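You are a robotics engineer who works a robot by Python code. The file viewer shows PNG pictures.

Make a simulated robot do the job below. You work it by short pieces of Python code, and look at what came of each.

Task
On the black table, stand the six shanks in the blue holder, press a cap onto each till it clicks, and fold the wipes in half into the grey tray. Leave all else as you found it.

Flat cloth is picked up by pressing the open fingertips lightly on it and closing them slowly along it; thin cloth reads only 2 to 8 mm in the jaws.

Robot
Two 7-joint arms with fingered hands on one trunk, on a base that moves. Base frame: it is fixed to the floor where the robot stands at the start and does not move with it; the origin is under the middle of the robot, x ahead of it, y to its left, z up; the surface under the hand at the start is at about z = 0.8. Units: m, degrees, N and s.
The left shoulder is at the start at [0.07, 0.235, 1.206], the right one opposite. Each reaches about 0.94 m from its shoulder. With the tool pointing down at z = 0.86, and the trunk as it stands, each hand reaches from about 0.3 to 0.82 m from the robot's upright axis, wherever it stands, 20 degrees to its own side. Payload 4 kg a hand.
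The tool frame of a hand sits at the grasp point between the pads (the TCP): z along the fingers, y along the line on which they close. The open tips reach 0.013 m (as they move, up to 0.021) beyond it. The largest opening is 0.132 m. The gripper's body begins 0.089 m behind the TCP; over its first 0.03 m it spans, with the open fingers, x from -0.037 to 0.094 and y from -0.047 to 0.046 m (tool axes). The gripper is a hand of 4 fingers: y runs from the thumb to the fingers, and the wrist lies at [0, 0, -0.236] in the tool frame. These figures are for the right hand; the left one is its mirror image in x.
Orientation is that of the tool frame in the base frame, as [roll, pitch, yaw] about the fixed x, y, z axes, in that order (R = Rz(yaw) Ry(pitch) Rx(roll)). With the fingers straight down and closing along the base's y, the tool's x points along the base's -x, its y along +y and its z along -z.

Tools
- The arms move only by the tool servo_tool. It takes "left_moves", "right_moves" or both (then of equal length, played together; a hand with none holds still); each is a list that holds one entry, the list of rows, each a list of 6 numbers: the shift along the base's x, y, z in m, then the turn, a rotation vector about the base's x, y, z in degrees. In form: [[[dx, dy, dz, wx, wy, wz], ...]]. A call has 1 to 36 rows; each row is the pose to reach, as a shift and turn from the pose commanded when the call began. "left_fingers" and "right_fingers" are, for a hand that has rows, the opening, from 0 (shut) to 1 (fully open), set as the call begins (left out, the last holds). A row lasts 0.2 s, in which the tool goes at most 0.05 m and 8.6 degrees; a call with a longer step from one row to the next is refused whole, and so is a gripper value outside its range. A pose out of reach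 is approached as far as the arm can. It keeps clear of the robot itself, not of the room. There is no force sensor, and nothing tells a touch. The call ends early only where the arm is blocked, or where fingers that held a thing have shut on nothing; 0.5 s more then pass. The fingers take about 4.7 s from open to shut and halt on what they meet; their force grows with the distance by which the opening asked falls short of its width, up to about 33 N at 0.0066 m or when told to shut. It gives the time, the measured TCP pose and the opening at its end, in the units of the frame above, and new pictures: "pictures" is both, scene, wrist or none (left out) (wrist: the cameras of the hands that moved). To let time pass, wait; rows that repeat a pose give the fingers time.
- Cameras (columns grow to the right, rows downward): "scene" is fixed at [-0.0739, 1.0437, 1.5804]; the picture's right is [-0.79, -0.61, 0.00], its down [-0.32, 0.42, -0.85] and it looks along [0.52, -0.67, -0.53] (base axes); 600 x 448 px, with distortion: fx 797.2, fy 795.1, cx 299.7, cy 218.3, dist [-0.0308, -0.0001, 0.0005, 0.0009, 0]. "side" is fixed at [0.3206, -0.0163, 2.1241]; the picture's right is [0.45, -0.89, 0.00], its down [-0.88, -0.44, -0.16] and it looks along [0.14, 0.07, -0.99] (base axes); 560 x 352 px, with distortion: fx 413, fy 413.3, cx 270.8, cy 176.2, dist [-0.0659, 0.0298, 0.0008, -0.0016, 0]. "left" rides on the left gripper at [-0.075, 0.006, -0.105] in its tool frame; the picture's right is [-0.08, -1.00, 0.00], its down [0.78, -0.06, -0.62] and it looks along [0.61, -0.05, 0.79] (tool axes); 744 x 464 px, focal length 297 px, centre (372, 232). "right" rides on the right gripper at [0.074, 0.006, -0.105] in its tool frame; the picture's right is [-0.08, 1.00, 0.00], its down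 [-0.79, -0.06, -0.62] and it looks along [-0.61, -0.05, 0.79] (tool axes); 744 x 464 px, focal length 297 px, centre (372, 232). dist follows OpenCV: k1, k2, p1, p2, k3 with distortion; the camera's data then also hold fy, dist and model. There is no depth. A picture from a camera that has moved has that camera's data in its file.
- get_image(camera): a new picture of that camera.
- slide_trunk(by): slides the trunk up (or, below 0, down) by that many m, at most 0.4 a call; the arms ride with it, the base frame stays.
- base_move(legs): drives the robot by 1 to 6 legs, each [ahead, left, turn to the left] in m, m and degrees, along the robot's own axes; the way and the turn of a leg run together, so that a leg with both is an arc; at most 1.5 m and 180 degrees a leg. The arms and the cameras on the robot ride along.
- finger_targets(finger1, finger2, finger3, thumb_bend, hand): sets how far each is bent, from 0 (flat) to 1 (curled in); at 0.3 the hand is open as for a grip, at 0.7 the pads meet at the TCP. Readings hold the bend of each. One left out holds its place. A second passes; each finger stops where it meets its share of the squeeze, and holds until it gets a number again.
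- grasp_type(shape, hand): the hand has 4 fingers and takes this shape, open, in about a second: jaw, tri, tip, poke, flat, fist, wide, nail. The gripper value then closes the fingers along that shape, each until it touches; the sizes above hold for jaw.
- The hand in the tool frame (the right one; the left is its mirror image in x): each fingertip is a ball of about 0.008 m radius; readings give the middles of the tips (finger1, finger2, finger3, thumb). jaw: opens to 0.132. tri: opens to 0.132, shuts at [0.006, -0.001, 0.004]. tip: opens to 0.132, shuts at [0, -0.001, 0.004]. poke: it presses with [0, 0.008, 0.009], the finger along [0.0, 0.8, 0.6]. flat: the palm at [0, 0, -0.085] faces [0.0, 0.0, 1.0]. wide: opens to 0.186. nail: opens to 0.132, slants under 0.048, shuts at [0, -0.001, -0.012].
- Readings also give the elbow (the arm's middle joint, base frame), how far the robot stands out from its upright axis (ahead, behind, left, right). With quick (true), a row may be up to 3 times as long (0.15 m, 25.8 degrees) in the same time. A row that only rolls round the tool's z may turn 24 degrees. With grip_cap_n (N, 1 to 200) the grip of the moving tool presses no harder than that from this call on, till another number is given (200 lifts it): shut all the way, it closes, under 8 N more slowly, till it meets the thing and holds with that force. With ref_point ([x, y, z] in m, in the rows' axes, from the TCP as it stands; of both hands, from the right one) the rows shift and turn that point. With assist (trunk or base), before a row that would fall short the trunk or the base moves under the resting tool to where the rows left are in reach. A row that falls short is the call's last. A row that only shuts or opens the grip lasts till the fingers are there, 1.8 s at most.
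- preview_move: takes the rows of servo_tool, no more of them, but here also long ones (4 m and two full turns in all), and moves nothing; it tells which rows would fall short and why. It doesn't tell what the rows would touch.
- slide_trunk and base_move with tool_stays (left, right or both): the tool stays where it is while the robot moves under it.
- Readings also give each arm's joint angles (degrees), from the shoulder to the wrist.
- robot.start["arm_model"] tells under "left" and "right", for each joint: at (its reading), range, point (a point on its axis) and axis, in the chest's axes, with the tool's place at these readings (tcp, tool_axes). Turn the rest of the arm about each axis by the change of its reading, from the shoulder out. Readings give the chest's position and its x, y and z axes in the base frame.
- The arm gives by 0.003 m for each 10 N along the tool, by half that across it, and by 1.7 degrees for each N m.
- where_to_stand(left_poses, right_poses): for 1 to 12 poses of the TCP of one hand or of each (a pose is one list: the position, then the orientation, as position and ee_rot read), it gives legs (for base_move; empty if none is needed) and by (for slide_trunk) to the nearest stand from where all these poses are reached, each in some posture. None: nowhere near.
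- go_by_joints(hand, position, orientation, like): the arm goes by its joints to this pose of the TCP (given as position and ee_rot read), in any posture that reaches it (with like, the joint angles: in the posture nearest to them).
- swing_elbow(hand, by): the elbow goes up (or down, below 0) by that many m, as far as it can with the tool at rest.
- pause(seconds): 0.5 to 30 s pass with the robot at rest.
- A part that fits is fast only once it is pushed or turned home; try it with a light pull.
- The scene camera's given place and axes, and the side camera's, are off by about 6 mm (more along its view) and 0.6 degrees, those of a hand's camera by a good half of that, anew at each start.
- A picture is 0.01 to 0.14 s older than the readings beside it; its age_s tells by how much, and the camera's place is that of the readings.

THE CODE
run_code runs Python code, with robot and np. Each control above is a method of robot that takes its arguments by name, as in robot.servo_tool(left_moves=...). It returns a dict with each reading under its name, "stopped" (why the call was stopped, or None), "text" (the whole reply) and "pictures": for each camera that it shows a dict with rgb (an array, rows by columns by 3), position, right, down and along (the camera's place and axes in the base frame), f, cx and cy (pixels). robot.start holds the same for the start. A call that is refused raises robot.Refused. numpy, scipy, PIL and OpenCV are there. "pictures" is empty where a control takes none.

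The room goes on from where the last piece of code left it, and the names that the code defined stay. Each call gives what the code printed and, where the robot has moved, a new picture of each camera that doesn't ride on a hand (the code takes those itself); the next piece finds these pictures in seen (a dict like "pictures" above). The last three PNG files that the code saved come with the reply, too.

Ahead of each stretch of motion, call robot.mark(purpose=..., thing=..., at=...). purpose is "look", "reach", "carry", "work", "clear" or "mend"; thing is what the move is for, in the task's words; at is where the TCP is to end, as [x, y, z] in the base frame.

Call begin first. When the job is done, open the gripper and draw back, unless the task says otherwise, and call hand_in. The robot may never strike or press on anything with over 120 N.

Request:
begin()

```text
The code runs in /workdir/runs/start0.
clock: 0.0
left_position: [0.4894, 0.3428, 1.0178]
left_ee_rot: [-179.7, -0.2, -179.9]
left_gripper_width: 0.1319
left_shape: jaw
left_bend: [0.3, 0.3, 0.3, 0.3]
left_fingertips: [[-0.023, 0.0741, 0.0047], [-0.0002, 0.0737, 0.0046], [0.0229, 0.0747, 0.0046], [0.0003, -0.0761, 0.0042]]
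left_joint angles: [-34.7, 133.0, 35.3, 110.7, -69.3, 29.0, -128.3]
left_elbow: [0.2339, 0.4769, 1.396]
right_position: [0.5604, -0.0281, 0.9398]
right_ee_rot: [179.9, 0.2, 179.7]
right_gripper_width: 0.1319
right_shape: jaw
right_bend: [0.3, 0.3, 0.3, 0.3]
right_fingertips: [[0.0228, 0.0746, 0.0052], [0.0002, 0.0739, 0.0053], [-0.0228, 0.0742, 0.0052], [-0.0006, -0.0745, 0.0039]]
right_joint angles: [112.4, 9.1, -115.2, 85.9, -69.8, 23.2, 76.4]
right_elbow: [0.3961, -0.2619, 1.325]
trunk travel left (down, up): [-0.685, 0.255]
robot x, y, heading: [0.0026, 0.0004, -0.1]
stands out: [0.61, 0.29, 0.56, 0.33]
chest position: [0.0046, 0.0016, 1.2052]
chest axes: [[1.0, -0.0001, -0.0037], [0.0, 1.0, -0.0013], [0.0037, 0.0013, 1.0]]
at 0 s; pictures: scene, side
```

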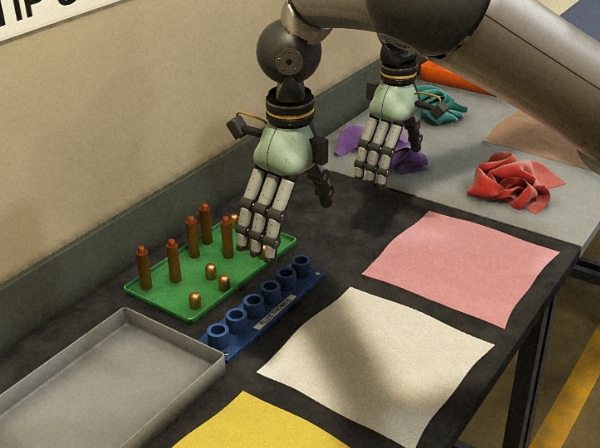

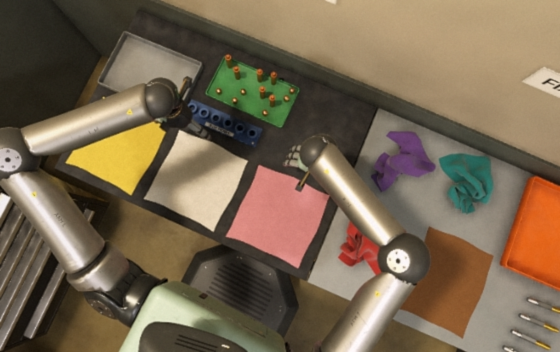

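```python
import numpy as np, cv2, json
from PIL import Image
print(robot.start.keys())
print({k:v for k,v in robot.start.items() if k not in ('pictures','text')})
P={}
for c in ['scene','side','left','right']:
    r=robot.get_image(camera=c)
    P[c]=r['pictures'][c]
    print(c,{k:v for k,v in P[c].items() if k!='rgb'})
def save(p,name,s=2,crop=None):
    a=p['rgb'] if isinstance(p,dict) else p
    if crop: a=a[crop[1]:crop[3],crop[0]:crop[2]]
    a=cv2.resize(np.ascontiguousarray(a),None,fx=s,fy=s,interpolation=cv2.INTER_CUBIC)
    Image.fromarray(a).save(name)
save(P['left'],'l0.png'); save(P['right'],'r0.png'); save(P['side'],'side0.png',3)
```

```text
dict_keys(['stopped', 'text', 'clock', 'left_position', 'left_ee_rot', 'left_gripper_width', 'left_shape', 'left_bend', 'left_fingertips', 'left_joint angles', 'left_elbow', 'right_position', 'right_ee_rot', 'right_gripper_width', 'right_shape', 'right_bend', 'right_fingertips', 'right_joint angles', 'right_elbow', 'trunk travel left (down, up)', 'robot x, y, heading', 'stands out', 'chest position', 'chest axes', 'pictures', 'arm_model'])
{'stopped': None, 'clock': 0.0, 'left_position': [0.4894, 0.3428, 1.0178], 'left_ee_rot': [-179.7, -0.2, -179.9], 'left_gripper_width': 0.1319, 'left_shape': 'jaw', 'left_bend': [0.3, 0.3, 0.3, 0.3], 'left_fingertips': [[-0.023, 0.0741, 0.0047], [-0.0002, 0.0737, 0.0046], [0.0229, 0.0747, 0.0046], [0.0003, -0.0761, 0.0042]], 'left_joint angles': [-34.7, 133.0, 35.3, 110.7, -69.3, 29.0, -128.3], 'left_elbow': [0.2339, 0.4769, 1.396], 'right_position': [0.5604, -0.0281, 0.9398], 'right_ee_rot': [179.9, 0.2, 179.7], 'right_gripper_width': 0.1319, 'right_shape': 'jaw', 'right_bend': [0.3, 0.3, 0.3, 0.3], 'right_fingertips': [[0.0228, 0.0746, 0.0052], [0.0002, 0.0739, 0.0053], [-0.0228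, 0.0742, 0.0052], [-0.0006, -0.0745, 0.0039]], 'right_joint angles': [112.4, 9.1, -115.2, 85.9, -69.8, 23.2, 76.4], 'right_elbow': [0.3961, -0.2619, 1.325], 'trunk travel left (down, up)': [-0.685, 0.255], 'robot x, y, heading': [0.0026, 0.0004, -0.1], 'stands out': [0.61, 0.29, 0.56, 0.33], 'chest position': [0.0046, 0.0016, 1.2052], 'chest axes': [[1.0, -0.0001, -0.0037], [0.0, 1.0, -0.0013], [0.0037, 0.0013, 1.0]], 'arm_model': {'left': {'at': [-34.74, 132.96, 35.31, 110.65, -69.28, 28.97, -128.35], 'range': [[-66.0, 170.0], [-23.0, 147.0], [-147.0, 147.0], [2.0, 144.0], [-84.0, 84.0], [-115.0, 115.0], [-172.0, 172.0]], 'point': [[0.0655, 0.1607, 0.0007], [0.0655, 0.234, 0.0008], [0.1058, 0.3102, 0.0594], [0.2283, 0.4756, 0.1926], [0.4507, 0.3172, 0.1222], [0.4807, 0.3407, 0.0536], [0.4809, 0.3406, -0.0014]], 'axis': [[0.0, -1.0, -0.0013], [0.8238, 0.0007, -0.5668], [-0.3863, -0.7311, -0.5624], [0.1377, 0.5571, -0.8189], [-0.6832, -0.5452, -0.4858], [-0.622, 0.783, -0.004], [-0.0038, 0.002, 1.0]], 'slides': [False, False, False, False, False, False, False], 'tcp': [0.4816, 0.3402, -0.1827], 'tool_axes': [[-1.0, -0.0021, -0.0038], [-0.0021, 1.0, -0.002], [0.0038, -0.002, -1.0]]}, 'right': {'at': [112.36, 9.07, -115.25, 85.87, -69.79, 23.21, 76.43], 'range': [[-66.0, 170.0], [-23.0, 147.0], [-147.0, 147.0], [2.0, 144.0], [-84.0, 84.0], [-115.0, 115.0], [-172.0, 172.0]], 'point': [[0.0655, -0.1638, 0.0003], [0.0655, -0.237, 0.0002], [0.1605, -0.2535, 0.0397], [0.3915, -0.2639, 0.1212], [0.5204, -0.0243, 0.047], [0.5511, -0.0314, -0.0248], [0.5517, -0.0312, -0.0798]], 'axis': [[0.0, -1.0, -0.0013], [0.3839, 0.0012, -0.9234], [0.9119, -0.158, 0.3789], [-0.2851, 0.4201, 0.8615], [0.8882, -0.222, 0.4022], [0.2396, 0.9709, 0.0068], [0.0102, 0.0045, -0.9999]], 'slides': [False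, False, False, False, False, False, False], 'tcp': [0.5535, -0.0303, -0.2611], 'tool_axes': [[-0.9999, 0.0051, -0.0102], [0.0051, 1.0, 0.0046], [0.0102, 0.0045, -0.9999]]}}}
scene {'position': array([-0.0739,  1.0437,  1.5804]), 'right': array([-0.7935, -0.6085,  0.    ]), 'down': array([-0.3201,  0.4174, -0.8505]), 'along': array([ 0.5176, -0.6749, -0.526 ]), 'f': 797.2, 'cx': 299.7, 'cy': 218.3, 'fy': 795.1, 'dist': array([-0.0308, -0.0001,  0.0005,  0.0009,  0.    ]), 'model': 'radial', 'age_s': 0.107}
side {'position': array([ 0.3206, -0.0163,  2.1241]), 'right': array([ 0.4473, -0.8944,  0.    ]), 'down': array([-0.8831, -0.4416, -0.1588]), 'along': array([ 0.142 ,  0.071 , -0.9873]), 'f': 413.0, 'cx': 270.8, 'cy': 176.2, 'fy': 413.3, 'dist': array([-0.0659,  0.0298,  0.0008, -0.0016,  0.    ]), 'model': 'radial', 'age_s': 0.112}
left {'position': array([0.5634, 0.3483, 1.1221]), 'right': array([ 0.0796, -0.9968,  0.0038]), 'down': array([-0.7831, -0.0601,  0.619 ]), 'along': array([-0.6168, -0.0523, -0.7854]), 'f': 296.9, 'cx': 372.0, 'cy': 232.0, 'age_s': 0.028}
right {'position': array([ 0.4855, -0.0219,  1.0436]), 'right': array([0.0824, 0.9966, 0.0024]), 'down': array([ 0.7823, -0.0662,  0.6193]), 'along': array([ 0.6173, -0.0491, -0.7851]), 'f': 296.9, 'cx': 372.0, 'cy': 232.0, 'age_s': 0.029}
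at 0 s; pictures: l0.png, r0.png, side0.png
```

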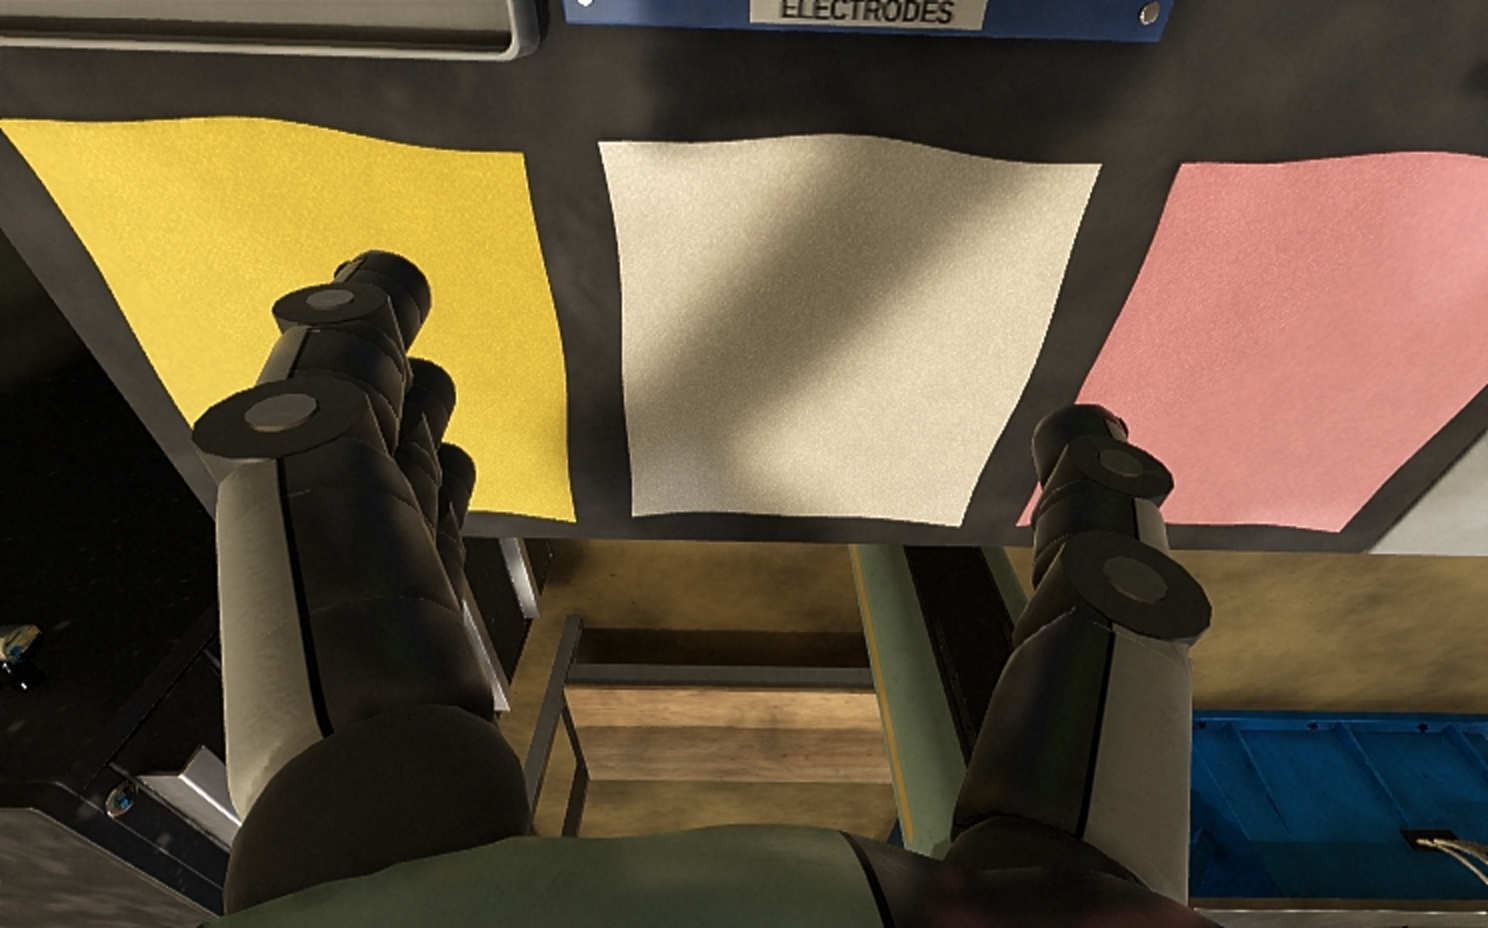

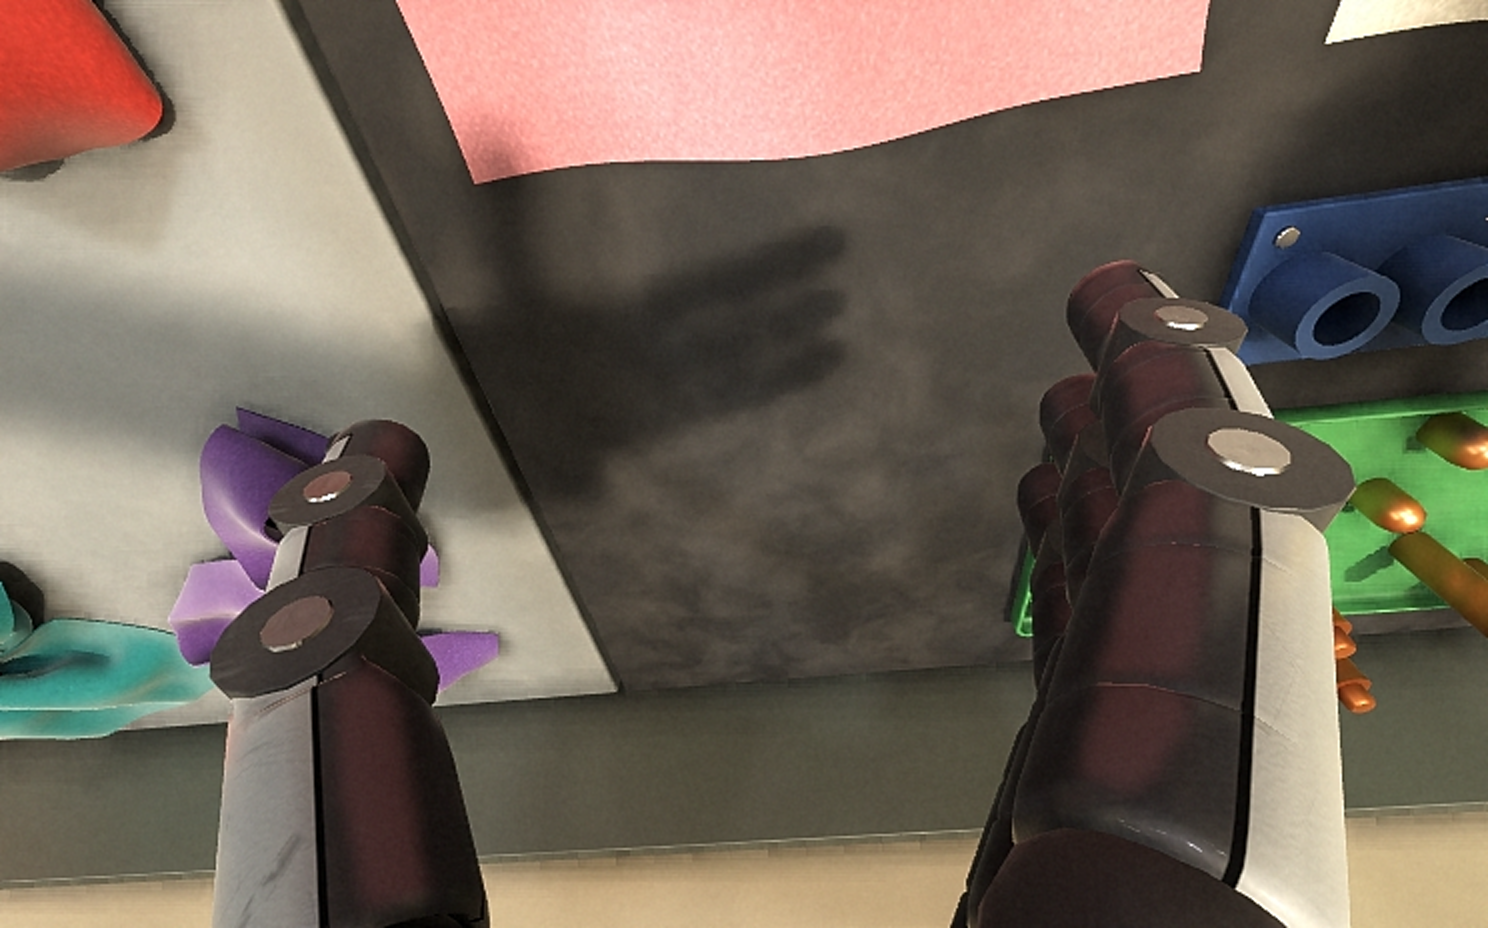

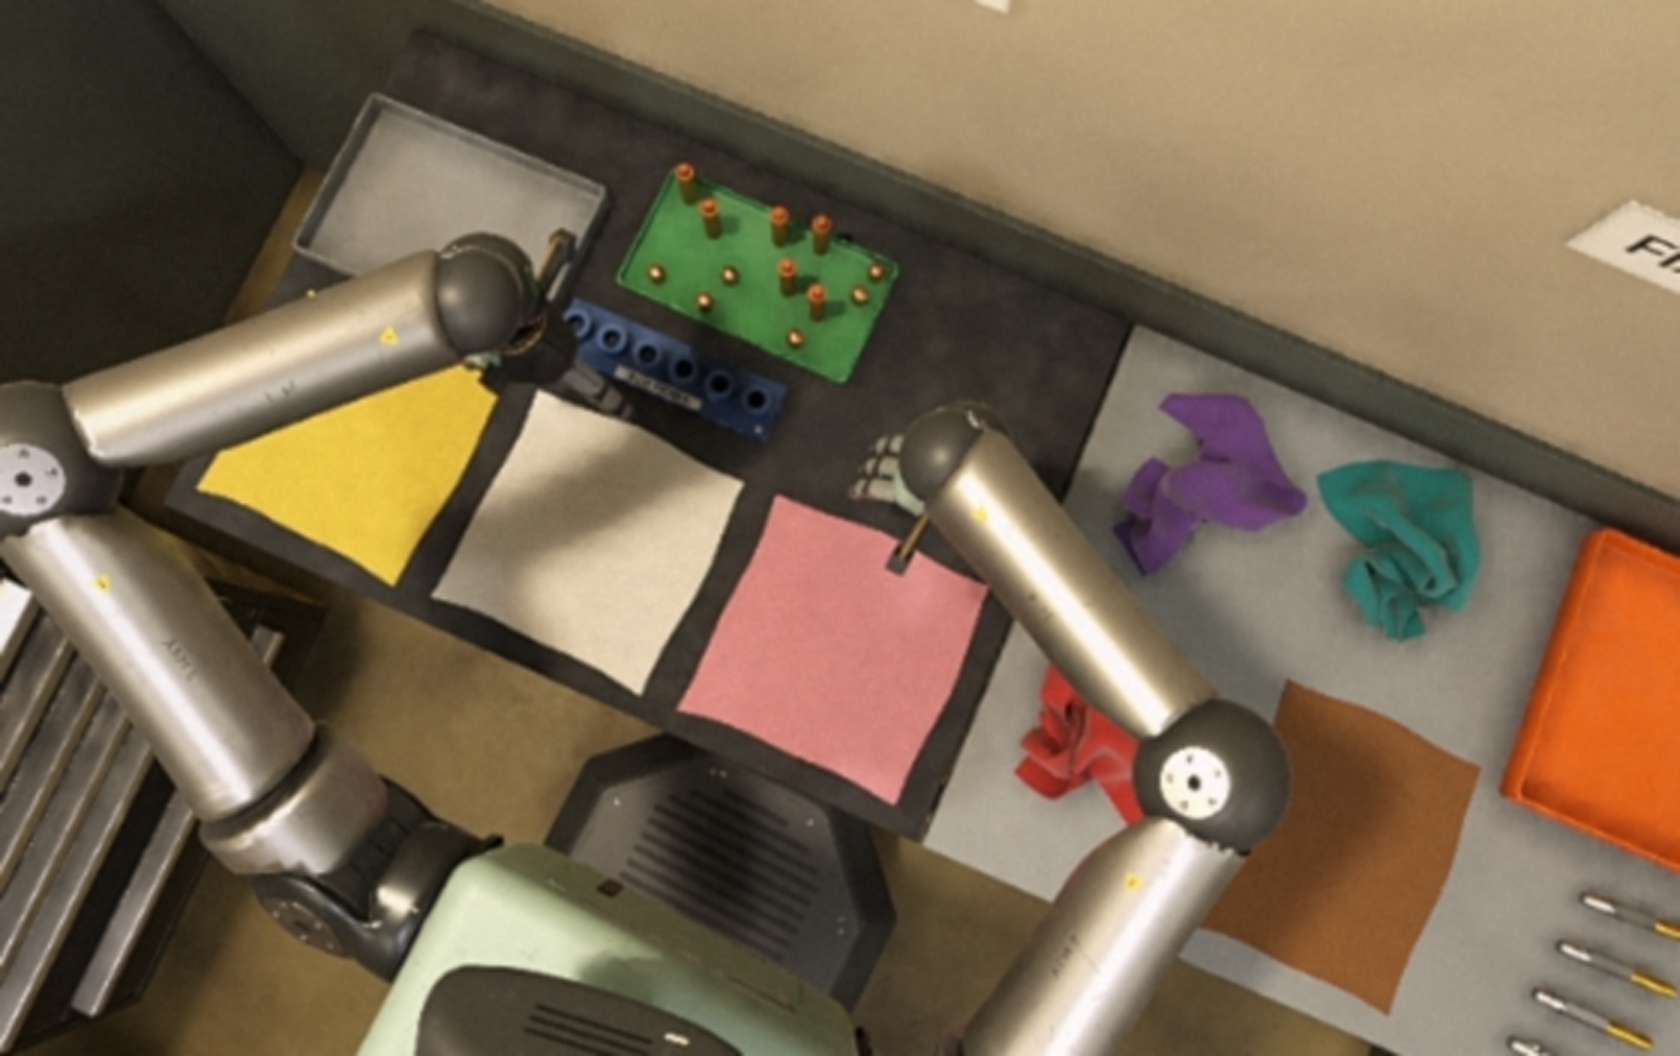

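```python
save(P['scene'],'sc0.png',6,(110,180,340,370)); save(P['side'],'side0c.png',10,(180,40,310,155)); save(P['scene'],'sc0f.png',2.5)
```

```text
at 0 s; pictures: sc0.png, side0c.png, sc0f.png
```

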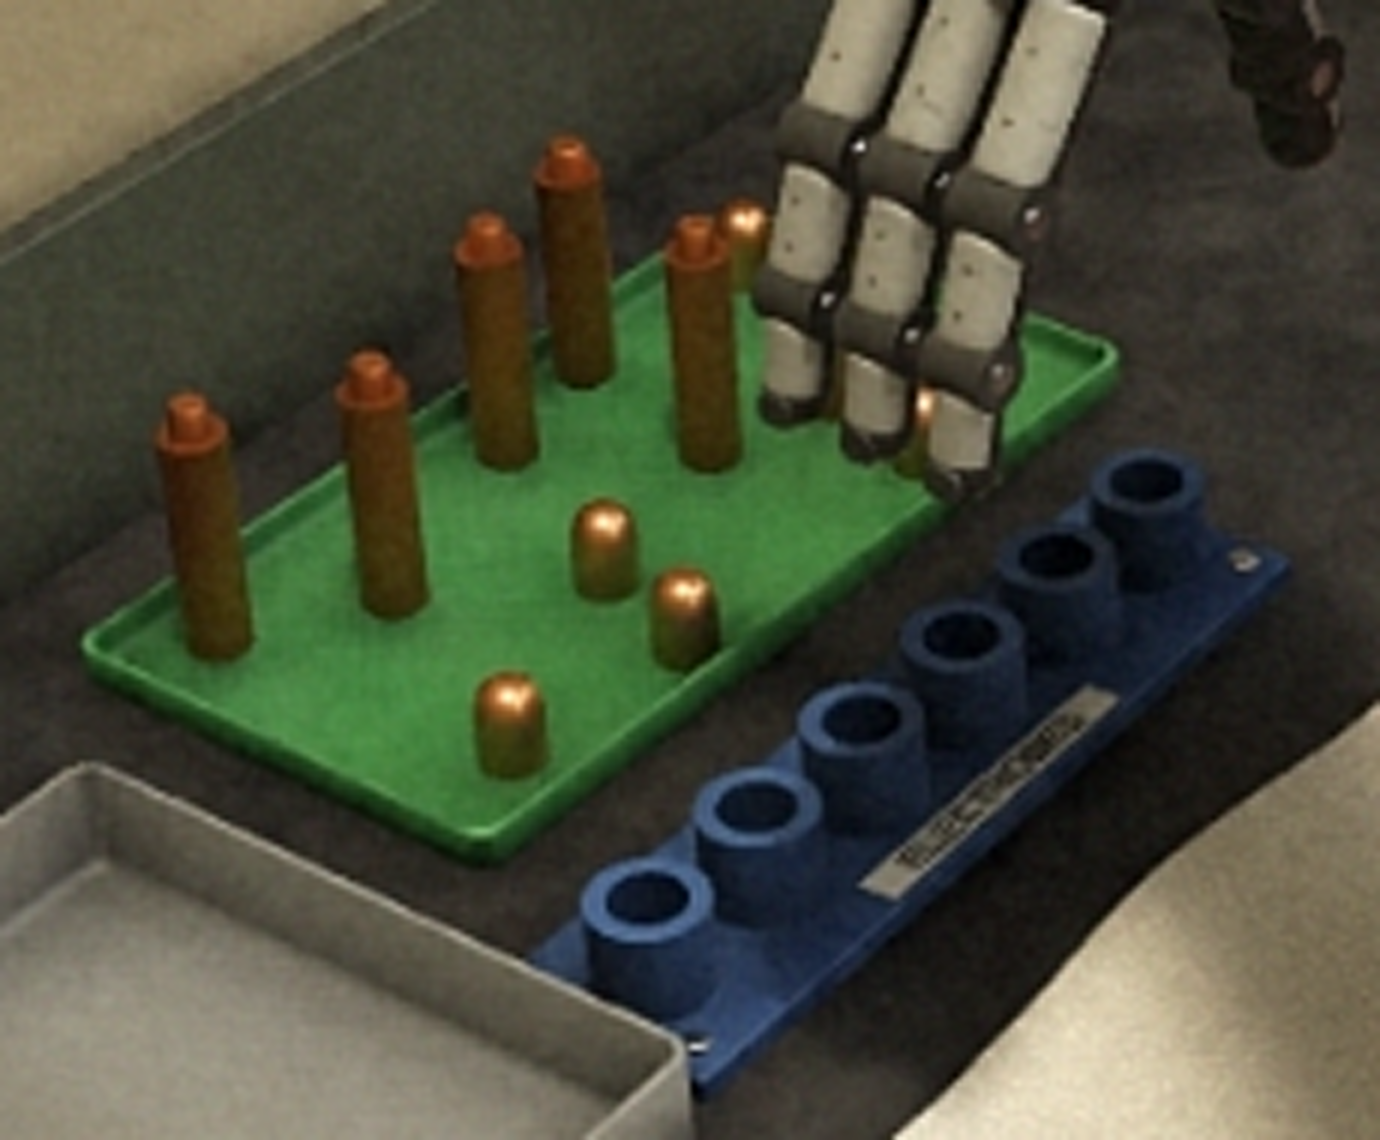

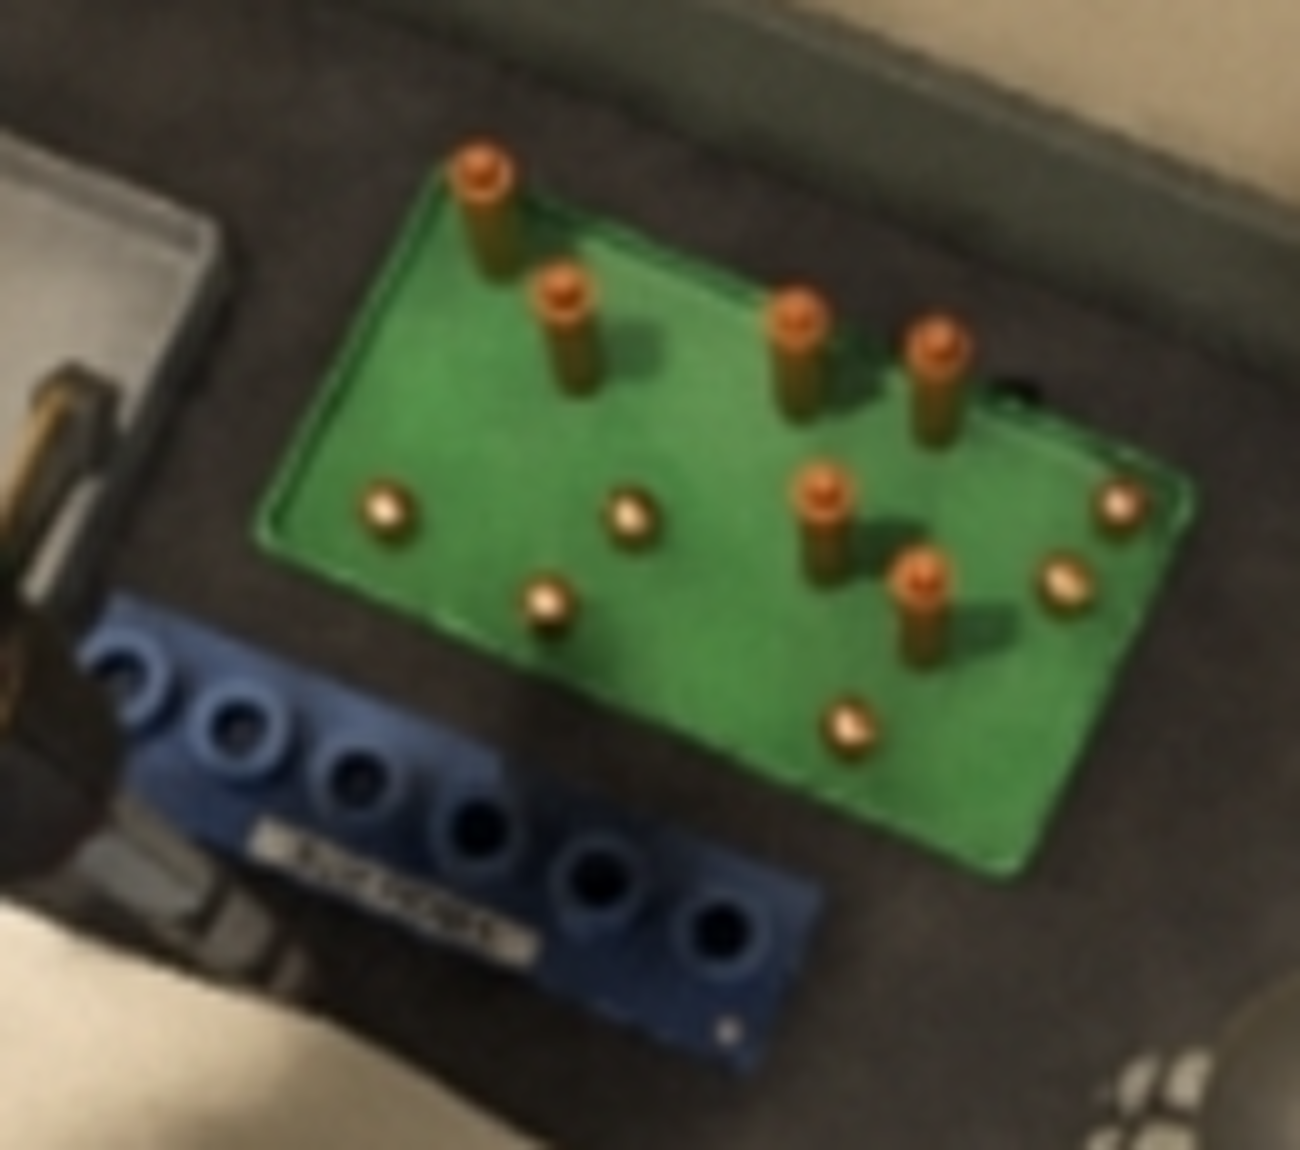

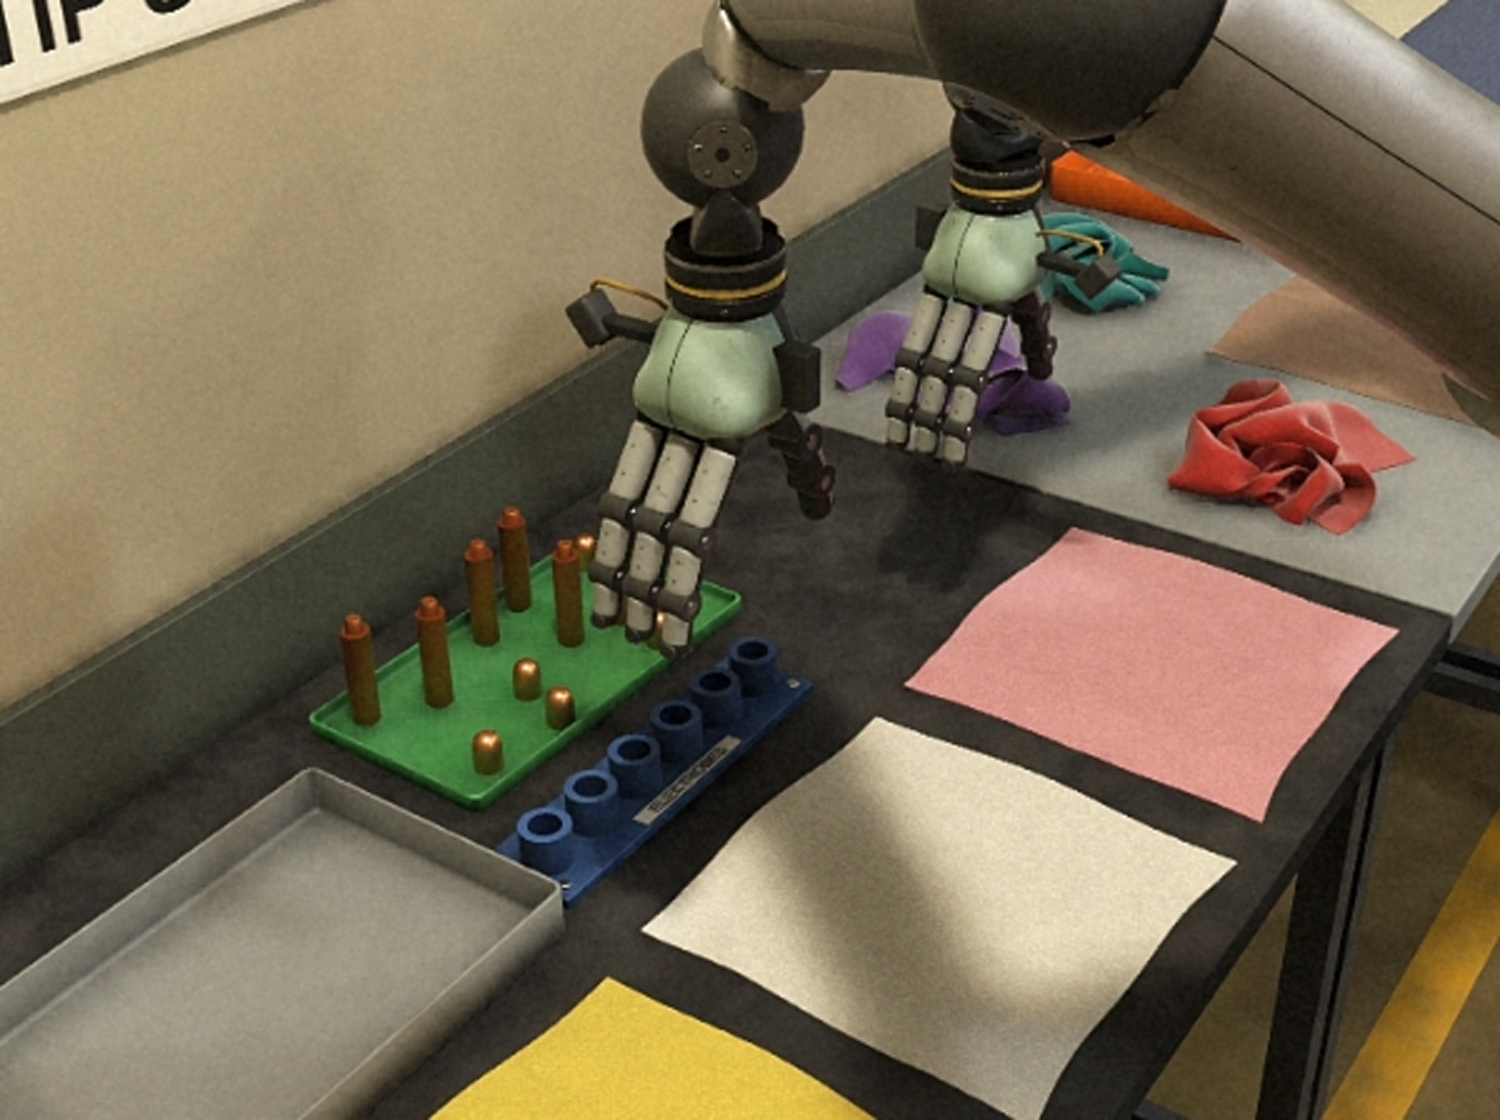

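```python
from scipy.spatial.transform import Rotation as Rot
from scipy.optimize import least_squares
np.set_printoptions(precision=4,suppress=True,linewidth=160)
def camR(p):
    R=np.array([p['right'],p['down'],p['along']],float)
    U,_,Vt=np.linalg.svd(R); return U@Vt
def Kof(p): return np.array([[p['f'],0,p['cx']],[0,p.get('fy',p['f']),p['cy']],[0,0,1.]])
def ray(p,uv):
    d=np.array(p.get('dist',np.zeros(5)),float)
    n=cv2.undistortPoints(np.array([[uv]],float),Kof(p),d)[0,0]
    v=camR(p).T@np.array([n[0],n[1],1.]); return np.array(p['position'],float),v/np.linalg.norm(v)
def proj(p,X):
    X=np.atleast_2d(np.array(X,float)); Xc=(X-np.array(p['position']))@camR(p).T
    d=np.array(p.get('dist',np.zeros(5)),float)
    x=Xc[:,0]/Xc[:,2]; y=Xc[:,1]/Xc[:,2]; r2=x*x+y*y; k=1+d[0]*r2+d[1]*r2*r2
    xd=x*k+2*d[2]*x*y+d[3]*(r2+2*x*x); yd=y*k+d[2]*(r2+2*y*y)+2*d[3]*x*y
    return np.c_[xd*p['f']+p['cx'],yd*p.get('fy',p['f'])+p['cy']]
def onz(p,uv,z):
    o,v=ray(p,uv); return o+v*(z-o[2])/v[2]
def tri(obs):
    A=np.zeros((3,3));b=np.zeros(3);rs=[]
    for p,uv in obs:
        o,v=ray(p,uv);M=np.eye(3)-np.outer(v,v);A+=M;b+=M@o;rs.append((o,M))
    X=np.linalg.solve(A,b);return X,[round(float(np.linalg.norm(M@(X-o))),4) for o,M in rs]
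sc=lambda x,y:(110+x/6,180+y/6)
scf=lambda x,y:(x/2.5,y/2.5)
sd=lambda x,y:(180+x/10,40+y/10)
sdf=lambda x,y:(x/3,y/3)
h2=lambda x,y:(x/2,y/2)
O={
'S1':dict(scene=sc(186,404),side=sd(480,168)),
'S2':dict(scene=sc(368,361),side=sd(562,288)),
'S3':dict(scene=sc(485,222),side=sd(798,314)),
'S4':dict(scene=sc(566,146),side=sd(939,343)),
'S5':dict(scene=sc(696,226),side=sd(822,488)),
'H1':dict(scene=sc(647,897),side=sd(124,677)),
'H2':dict(scene=sc(758,805),side=sd(240,728)),
'H3':dict(scene=sc(861,716),side=sd(358,778)),
'H4':dict(scene=sc(961,634),side=sd(478,829)),
'H5':dict(scene=sc(1056,555),side=sd(598,879)),
'H6':dict(scene=sc(1147,480),side=sd(720,930),right=h2(1346,318)),
'screwR':dict(scene=sc(1243,560),side=sd(727,1031),right=h2(1287,237),left=h2(1149,13)),
'W_fl':dict(scene=scf(642,931),side=sdf(538,391),left=h2(598,142)),
'W_fr':dict(scene=scf(877,717),side=sdf(743,484),left=h2(1102,164),right=h2(1325,43)),
'W_nr':dict(scene=scf(1237,861),side=sdf(641,695),left=h2(961,526)),
'W_nl':dict(side=sdf(433,597),left=h2(632,516)),
'P_fl':dict(scene=scf(905,685),side=sdf(777,495),left=h2(1182,164),right=h2(1200,71)),
'P_fr':dict(scene=scf(1072,528),side=sdf(989,588),right=h2(475,184)),
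'P_nr':dict(scene=scf(1398,630),side=sdf(896,803),left=h2(1340,532)),
'P_nl':dict(scene=scf(1264,821),side=sdf(678,708),left=h2(1016,525)),
'Y_fr':dict(scene=scf(609,978),side=sdf(497,397),left=h2(524,153)),
'Y_nr':dict(side=sdf(396,585),left=h2(576,522)),
}
for k,o in O.items():
    X,e=tri([(P[c],uv) for c,uv in o.items()]); print(k,X,e)
```

```text
S1 [0.7777 0.3649 0.8771] [0.0104, 0.0104]
S2 [0.7524 0.3221 0.8785] [0.0103, 0.0103]
S3 [0.7782 0.2507 0.8779] [0.0104, 0.0104]
S4 [0.7893 0.2061 0.8779] [0.0106, 0.0106]
S5 [0.7287 0.2174 0.8787] [0.0106, 0.0106]
H1 [0.5844 0.4012 0.8297] [0.0119, 0.0119]
H2 [0.5857 0.3587 0.8309] [0.0119, 0.0119]
H3 [0.5877 0.3162 0.832 ] [0.0118, 0.0118]
H4 [0.5897 0.2734 0.832 ] [0.0119, 0.0119]
H5 [0.5918 0.2309 0.8325] [0.0122, 0.0122]
H6 [0.5939 0.1896 0.837 ] [0.0143, 0.0107, 0.0041]
screwR [0.5712 0.1767 0.811 ] [0.0144, 0.0099, 0.0044, 0.001]
W_fl [0.5022 0.4128 0.7998] [0.0127, 0.0123, 0.0004]
W_fr [0.5113 0.1656 0.8027] [0.0144, 0.0097, 0.0018, 0.004]
W_nr [0.2593 0.1565 0.7993] [0.0138, 0.0118, 0.0029]
W_nl [0.2622 0.4064 0.8084] [0.0022, 0.0022]
P_fl [0.5156 0.127  0.8041] [0.0147, 0.0108, 0.0014, 0.0039]
P_fr [ 0.5297 -0.126   0.7996] [0.0127, 0.0104, 0.0039]
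P_nr [ 0.2778 -0.1343  0.8007] [0.0141, 0.013, 0.002]
P_nl [0.2635 0.1147 0.7999] [0.0155, 0.0131, 0.0034]
Y_fr [0.4876 0.4517 0.7963] [0.0076, 0.0059, 0.0065]
Y_nr [0.2554 0.4471 0.8108] [0.0027, 0.0027]
at 0 s; pictures: none, as the robot has not moved
```

```python
def adj(p,x):
    q=dict(p); R=camR(p); dR=Rot.from_rotvec(np.radians(x[3:6])).as_matrix()
    q['position']=np.array(p['position'])+R.T@x[:3]
    R2=dR@R; q['right'],q['down'],q['along']=R2; return q
O['Y_fl']=dict(left=h2(0,119))
del O['Y_fl']
O['gt_nl']=dict(scene=sc(484,838),side=sd(262,535))
O['gt_fr']=dict(scene=sc(1115,352),side=sd(1010,873))
O['tray_fr']=dict(scene=sc(85,765),side=sd(215,228))
O['tbl_nr']=dict(scene=scf(1452,617),side=sdf(922,843))
del O['tbl_nr']
names=list(O); cams=['scene','side','left','right']
X0=np.array([tri([(P[c],uv) for c,uv in O[k].items()])[0] for k in names])
flat=[i for i,k in enumerate(names) if k[1]=='_']
def res(v):
    cx=v[:24].reshape(4,6); X=v[25:].reshape(-1,3); r=[]
    Q={c:adj(P[c],cx[i]) for i,c in enumerate(cams)}
    for i,k in enumerate(names):
        for c,uv in O[k].items(): r+=list((proj(Q[c],X[i])[0]-uv)/0.6)
    for i,c in enumerate(cams):
        s=(0.006,0.6) if i<2 else (0.004,0.4)
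        r+=list(cx[i,:3]/s[0])+list(cx[i,3:]/s[1])
    r+=list((X[flat,2]-v[24])/0.0007)
    return np.array(r)
s=least_squares(res,np.r_[np.zeros(24),0.8,X0.ravel()],x_scale='jac')
print(s.cost,s.x[:24].reshape(4,6),s.x[24])
CX={c:s.x[6*i:6*i+6] for i,c in enumerate(cams)}
Q={c:adj(P[c],CX[c]) for c in cams}
for k,X in zip(names,s.x[25:].reshape(-1,3)): print(k,X,[np.round(proj(Q[c],X)[0]-uv,1) for c,uv in O[k].items()])
```

```text
44.98331861383597 [[-0.0053  0.0045  0.0073 -0.4726  0.2931 -0.4008]
 [-0.0005  0.0016 -0.0047  0.3541 -0.0487 -0.0117]
 [-0.0011  0.0053 -0.0049 -0.0465 -0.234   0.3195]
 [-0.0009 -0.004   0.0041 -0.0608 -0.0342  0.0246]] 0.8042702620602957
S1 [0.7778 0.3654 0.8818] [array([0.1, 0. ]), array([-0. , -0.2])]
S2 [0.753  0.3227 0.8828] [array([0.1, 0.1]), array([-0. , -0.3])]
S3 [0.779  0.2513 0.8823] [array([0.2, 0.1]), array([-0. , -0.3])]
S4 [0.7902 0.2066 0.8821] [array([0.1, 0.1]), array([-0. , -0.2])]
S5 [0.7298 0.2179 0.8826] [array([0.1, 0. ]), array([-0. , -0.2])]
H1 [0.5848 0.4012 0.8335] [array([-0.1, -0.1]), array([0. , 0.3])]
H2 [0.5863 0.3588 0.8344] [array([-0.1, -0. ]), array([0. , 0.3])]
H3 [0.5886 0.3164 0.8354] [array([-0.1, -0. ]), array([0. , 0.2])]
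H4 [0.5908 0.2736 0.8353] [array([-0.1, -0. ]), array([0. , 0.2])]
H5 [0.593  0.231  0.8356] [array([-0.1, -0. ]), array([0. , 0.3])]
H6 [0.5944 0.1886 0.8359] [array([0. , 0.1]), array([-0.3,  0.5]), array([-0. ,  0.2])]
screwR [0.572  0.175  0.8108] [array([-0. ,  0.2]), array([-0.1,  0.1]), array([ 0.1, -0.2]), array([ 0.2, -0.2])]
W_fl [0.501  0.414  0.8047] [array([0. , 0.3]), array([-0.7,  0.6]), array([ 0.2, -0.3])]
W_fr [0.512  0.1639 0.8038] [array([ 0. , -0.2]), array([-0.2, -0.1]), array([0.1, 0.3]), array([0.1, 0.2])]
W_nr [0.261  0.1563 0.8041] [array([-0.1, -0.1]), array([ 0.1, -0. ]), array([-0. ,  0.2])]
W_nl [0.2517 0.4053 0.8044] [array([0. , 0.3]), array([-0.1, -0.2])]
P_fl [0.5162 0.1254 0.805 ] [array([-0.1,  0.2]), array([-0.5,  0.2]), array([-0.2, -0.3]), array([-0.3, -0.2])]
P_fr [ 0.5304 -0.1244  0.804 ] [array([ 0.5, -0.5]), array([-0.1, -0.5]), array([ 0.1, -0. ])]
P_nr [ 0.2802 -0.1357  0.8044] [array([ 0. , -0.2]), array([0.1, 0.3]), array([-0.2, -0.3])]
P_nl [0.2648 0.1141 0.8041] [array([-0.7,  0.4]), array([0. , 0.6]), array([0.3, 0.6])]
Y_fr [0.4917 0.4517 0.8036] [array([ 0.7, -0.1]), array([ 1.8, -3.8]), array([-0.4,  0.8])]
Y_nr [0.243  0.4473 0.8046] [array([-0.2,  0.9]), array([-0.1, -0.6])]
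gt_nl [0.653  0.3901 0.812 ] [array([-0.2, -0.1]), array([0. , 0.4])]
gt_fr [0.6617 0.116  0.8144] [array([0.2, 0.1]), array([-0. , -0.3])]
tray_fr [0.7349 0.4479 0.833 ] [array([-0.3, -0.1]), array([0.1, 0.7])]
at 0 s; pictures: none, as the robot has not moved
```

```python
del O['Y_fr']['side']
X0=np.array([tri([(Q[c],uv) for c,uv in O[k].items()])[0] for k in names])
s=least_squares(res,np.r_[s.x[:25],X0.ravel()],x_scale='jac')
print(s.cost,s.x[:24].reshape(4,6),s.x[24])
CX={c:s.x[6*i:6*i+6] for i,c in enumerate(cams)}
Q={c:adj(P[c],CX[c]) for c in cams}
W=dict(zip(names,s.x[25:].reshape(-1,3)))
for k,X in W.items(): print(k,X)
zt=s.x[24]-0.001
S=Q['scene'];D=Q['side']
def wid(p,a,b,X):
    d=(X-p['position'])@p['along']; return np.linalg.norm(np.subtract(a,b))*d/p['f']
print('shank d',wid(S,sc(157,440),sc(229,436),W['S1']),wid(S,sc(335,393),sc(410,389),W['S2']),'spigot',wid(S,sc(166,408),sc(206,406),W['S1']))
print('hole',wid(S,sc(607,898),sc(688,896),W['H1']),'outer',wid(S,sc(582,898),sc(714,896),W['H1']))
for k,b in [('S1',sc(219,640)),('S2',sc(394,598)),('S3',sc(508,450)),('S4',sc(583,369)),('S5',sc(711,453))]:
    o,v=ray(S,b); t=((W[k][:2]-o[:2])@v[:2])/(v[:2]@v[:2]); print(k,'bottom',o+t*v)
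for k,b in [('S1',sc(193,438)),('S2',sc(372,391))]:
    o,v=ray(S,b); t=((W[k][:2]-o[:2])@v[:2])/(v[:2]@v[:2]); print(k,'shoulder',o+t*v)
print('S6',onz(D,sd(921,575),0.882))
for k,a,b in [('C1',sc(508,700),sd(386,510)),('C2',sc(684,595),sd(547,601)),('C3',sc(604,527),sd(631,515))]:
    X,e=tri([(S,a),(D,b)]);print(k,X,e)
for k,a in [('C1',sc(512,757)),('C3',sc(605,582))]:
    print(k,'base',onz(S,a,zt+0.003))
print('cap d',wid(S,sc(474,730),sc(548,727),np.array([.67,.35,.82])))
for k,b in [('C4',sd(849,727)),('C5',sd(1066,584)),('C6',sd(1121,505))]: print(k,onz(D,b,0.823))
for k,b in [('tray fl',sdf(374,94)),('tray nl',sdf(295,247)),('tray fr',sdf(607,192))]: print(k,onz(D,b,0.833))
print('tray nr',onz(S,sc(685,1045),0.833), 'tray nl?',onz(Q['left'],h2(520,45),0.833))
print('green',[onz(D,b,0.812) for b in [sd(450,160),sd(1195,485),sd(1010,880),sd(255,535)]])
print('Y',onz(Q['left'],h2(0,119),zt),onz(D,sdf(197,487),zt))
print('table',[onz(D,b,zt) for b in [sdf(415,30),sdf(1133,322),sdf(922,843),sdf(160,508)]])
```

```text
13.993991510098434 [[-0.005   0.0032  0.0071 -0.3991  0.2794 -0.4284]
 [-0.0006  0.0013 -0.0053  0.3929  0.0286  0.3205]
 [-0.0005  0.0043 -0.005   0.226  -0.0608  0.3198]
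 [-0.0002 -0.0049  0.0036 -0.0505 -0.0751  0.0157]] 0.8043837976713445
S1 [0.774  0.3678 0.8843]
S2 [0.7494 0.325  0.885 ]
S3 [0.7756 0.2538 0.8843]
S4 [0.787  0.2091 0.884 ]
S5 [0.7268 0.2202 0.8843]
H1 [0.582  0.4031 0.8357]
H2 [0.5836 0.3607 0.8364]
H3 [0.586  0.3183 0.8372]
H4 [0.5883 0.2755 0.837 ]
H5 [0.5906 0.2328 0.8371]
H6 [0.5933 0.1893 0.8361]
screwR [0.5709 0.1757 0.8111]
W_fl [0.5003 0.4142 0.8048]
W_fr [0.511  0.1646 0.804 ]
W_nr [0.2599 0.1568 0.8043]
W_nl [0.2495 0.406  0.8043]
P_fl [0.5151 0.1262 0.8052]
P_fr [ 0.5294 -0.1233  0.8041]
P_nr [ 0.279  -0.1348  0.8045]
P_nl [0.2636 0.1145 0.8043]
Y_fr [0.492  0.4516 0.8038]
Y_nr [0.2407 0.4482 0.8046]
gt_nl [0.6498 0.3922 0.8144]
gt_fr [0.6594 0.1181 0.8157]
tray_fr [0.7309 0.4501 0.8359]
shank d 0.01892019217125512 0.019950807345352345 spigot 0.010508144913889324
hole 0.019580116578385747 outer 0.03190227715100564
S1 bottom [0.7739 0.3677 0.8075]
S2 bottom [0.7497 0.3253 0.8076]
S3 bottom [0.7754 0.2536 0.8075]
S4 bottom [0.7873 0.2095 0.8078]
S5 bottom [0.727  0.2204 0.8081]
S1 shoulder [0.7737 0.3674 0.8735]
S2 shoulder [0.7495 0.3251 0.8756]
S6 [0.7156 0.1794 0.882 ]
C1 [0.6739 0.3566 0.8256] [0.0003, 0.0003]
C2 [0.6697 0.2941 0.8253] [0.0003, 0.0003]
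C3 [0.7088 0.2833 0.825 ] [0.0001, 0.0001]
C1 base [0.6751 0.3564 0.8064]
C3 base [0.7096 0.2837 0.8064]
cap d 0.019291763245230215
C4 [0.677  0.1862 0.823 ]
C5 [0.7533 0.1446 0.823 ]
C6 [0.7862 0.1406 0.823 ]
tray fl [0.7168 0.7423 0.833 ]
tray nl [0.519  0.7284 0.833 ]
tray fr [0.7308 0.4476 0.833 ]
tray nr [0.5405 0.4356 0.833 ] tray nl? [0.5386 0.4379 0.833 ]
green [array([0.7976, 0.4   , 0.812 ]), array([0.8077, 0.1229, 0.812 ]), array([0.6575, 0.117 , 0.812 ]), array([0.65  , 0.3954, 0.812 ])]
Y [0.4857 0.6988 0.8034] [0.2354 0.7008 0.8034]
table [array([0.8176, 0.7578, 0.8034]), array([ 0.8715, -0.1395,  0.8034]), array([ 0.2558, -0.1778,  0.8034]), array([0.1965, 0.7258, 0.8034])]
at 0 s; pictures: none, as the robot has not moved
```

```python
save(P['side'],'a.png',5,(0,140,330,352))
L=Q['left']
for n,b in [('base fl',(590,765)),('base f1',(665,735)),('base f2',(865,830)),('base fr',(895,915)),('base l',(545,840))]:
    print(n,[onz(D,sdf(*b),z)[:2] for z in (0.2,0.3,0.4)])
for n,b in [('cab bottom far',(325,607)),('cab bottom near',(140,1000)),('handle',(280,635)),('handle2',(95,1010))]:
    print(n,[onz(D,sdf(*b),z)[:2] for z in (0.0,0.1,0.3)])
for n,b in [('cab top',(30,590)),('chest fl',(480,850)),('chest f',(540,848)),('chest fr',(850,1010))]:
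    print(n,[onz(D,sdf(*b),z)[:2] for z in (0.8,1.0,1.3)])
print('column',[onz(L,h2(852,546),z) for z in (0.8,0.7,0.6,0.5)],[onz(L,h2(905,840),z) for z in (1.0,0.9,0.8)])
def Rz(a): return Rot.from_euler('z',a,degrees=True)
print(robot.where_to_stand(left_poses=[[0.774,0.368,0.862,180,0,-90],[0.787,0.209,0.862,180,0,-90],[0.786,0.14,0.82,180,0,-90],[0.774,0.368,0.96,180,0,-90],[0.58,0.40,0.87,180,0,-90]])['text'])
```

```text
base fl [array([0.1017, 0.2552]), array([0.113 , 0.2411]), array([0.1242, 0.227 ])]
base f1 [array([0.1944, 0.1737]), array([0.2009, 0.1639]), array([0.2073, 0.154 ])]
base f2 [array([ 0.2056, -0.1649]), array([ 0.2115, -0.1572]), array([ 0.2173, -0.1495])]
base fr [array([ 0.1132, -0.262 ]), array([ 0.1239, -0.2493]), array([ 0.1345, -0.2366])]
base l [array([-0.0291,  0.2631]), array([-0.0111,  0.2486]), array([0.0069, 0.2341])]
cab bottom far [array([0.1058, 0.8227]), array([0.1158, 0.7833]), array([0.1358, 0.7044])]
cab bottom near [array([-0.6103,  0.7735]), array([-0.5666,  0.7364]), array([-0.4794,  0.6622])]
handle [array([0.0277, 0.8688]), array([0.0414, 0.8272]), array([0.0687, 0.744 ])]
handle2 [array([-0.6599,  0.8334]), array([-0.614 ,  0.7935]), array([-0.5221,  0.7136])]
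cab top [array([0.052 , 0.8106]), array([0.0921, 0.6861]), array([0.1522, 0.4993])]
chest fl [array([0.0385, 0.2322]), array([0.0807, 0.1947]), array([0.1438, 0.1385])]
chest f [array([0.0694, 0.1768]), array([0.1068, 0.1477]), array([0.1631, 0.104 ])]
chest fr [array([ 0.0704, -0.187 ]), array([ 0.1078, -0.1614]), array([ 0.1637, -0.1229])]
column [array([0.2272, 0.2338, 0.8   ]), array([0.125 , 0.1988, 0.7   ]), array([0.0228, 0.1638, 0.6   ]), array([-0.0794,  0.1288,  0.5   ])] [array([0.202 , 0.2279, 1.    ]), array([-0.0787,  0.1339,  0.9   ]), array([-0.3593,  0.04  ,  0.8   ])]
legs: [[0.15, 0.15, 0.0], [0.0, 0.0, -15.0]]
by: 0.0
at 0 s; pictures: scene, side, a.png
```

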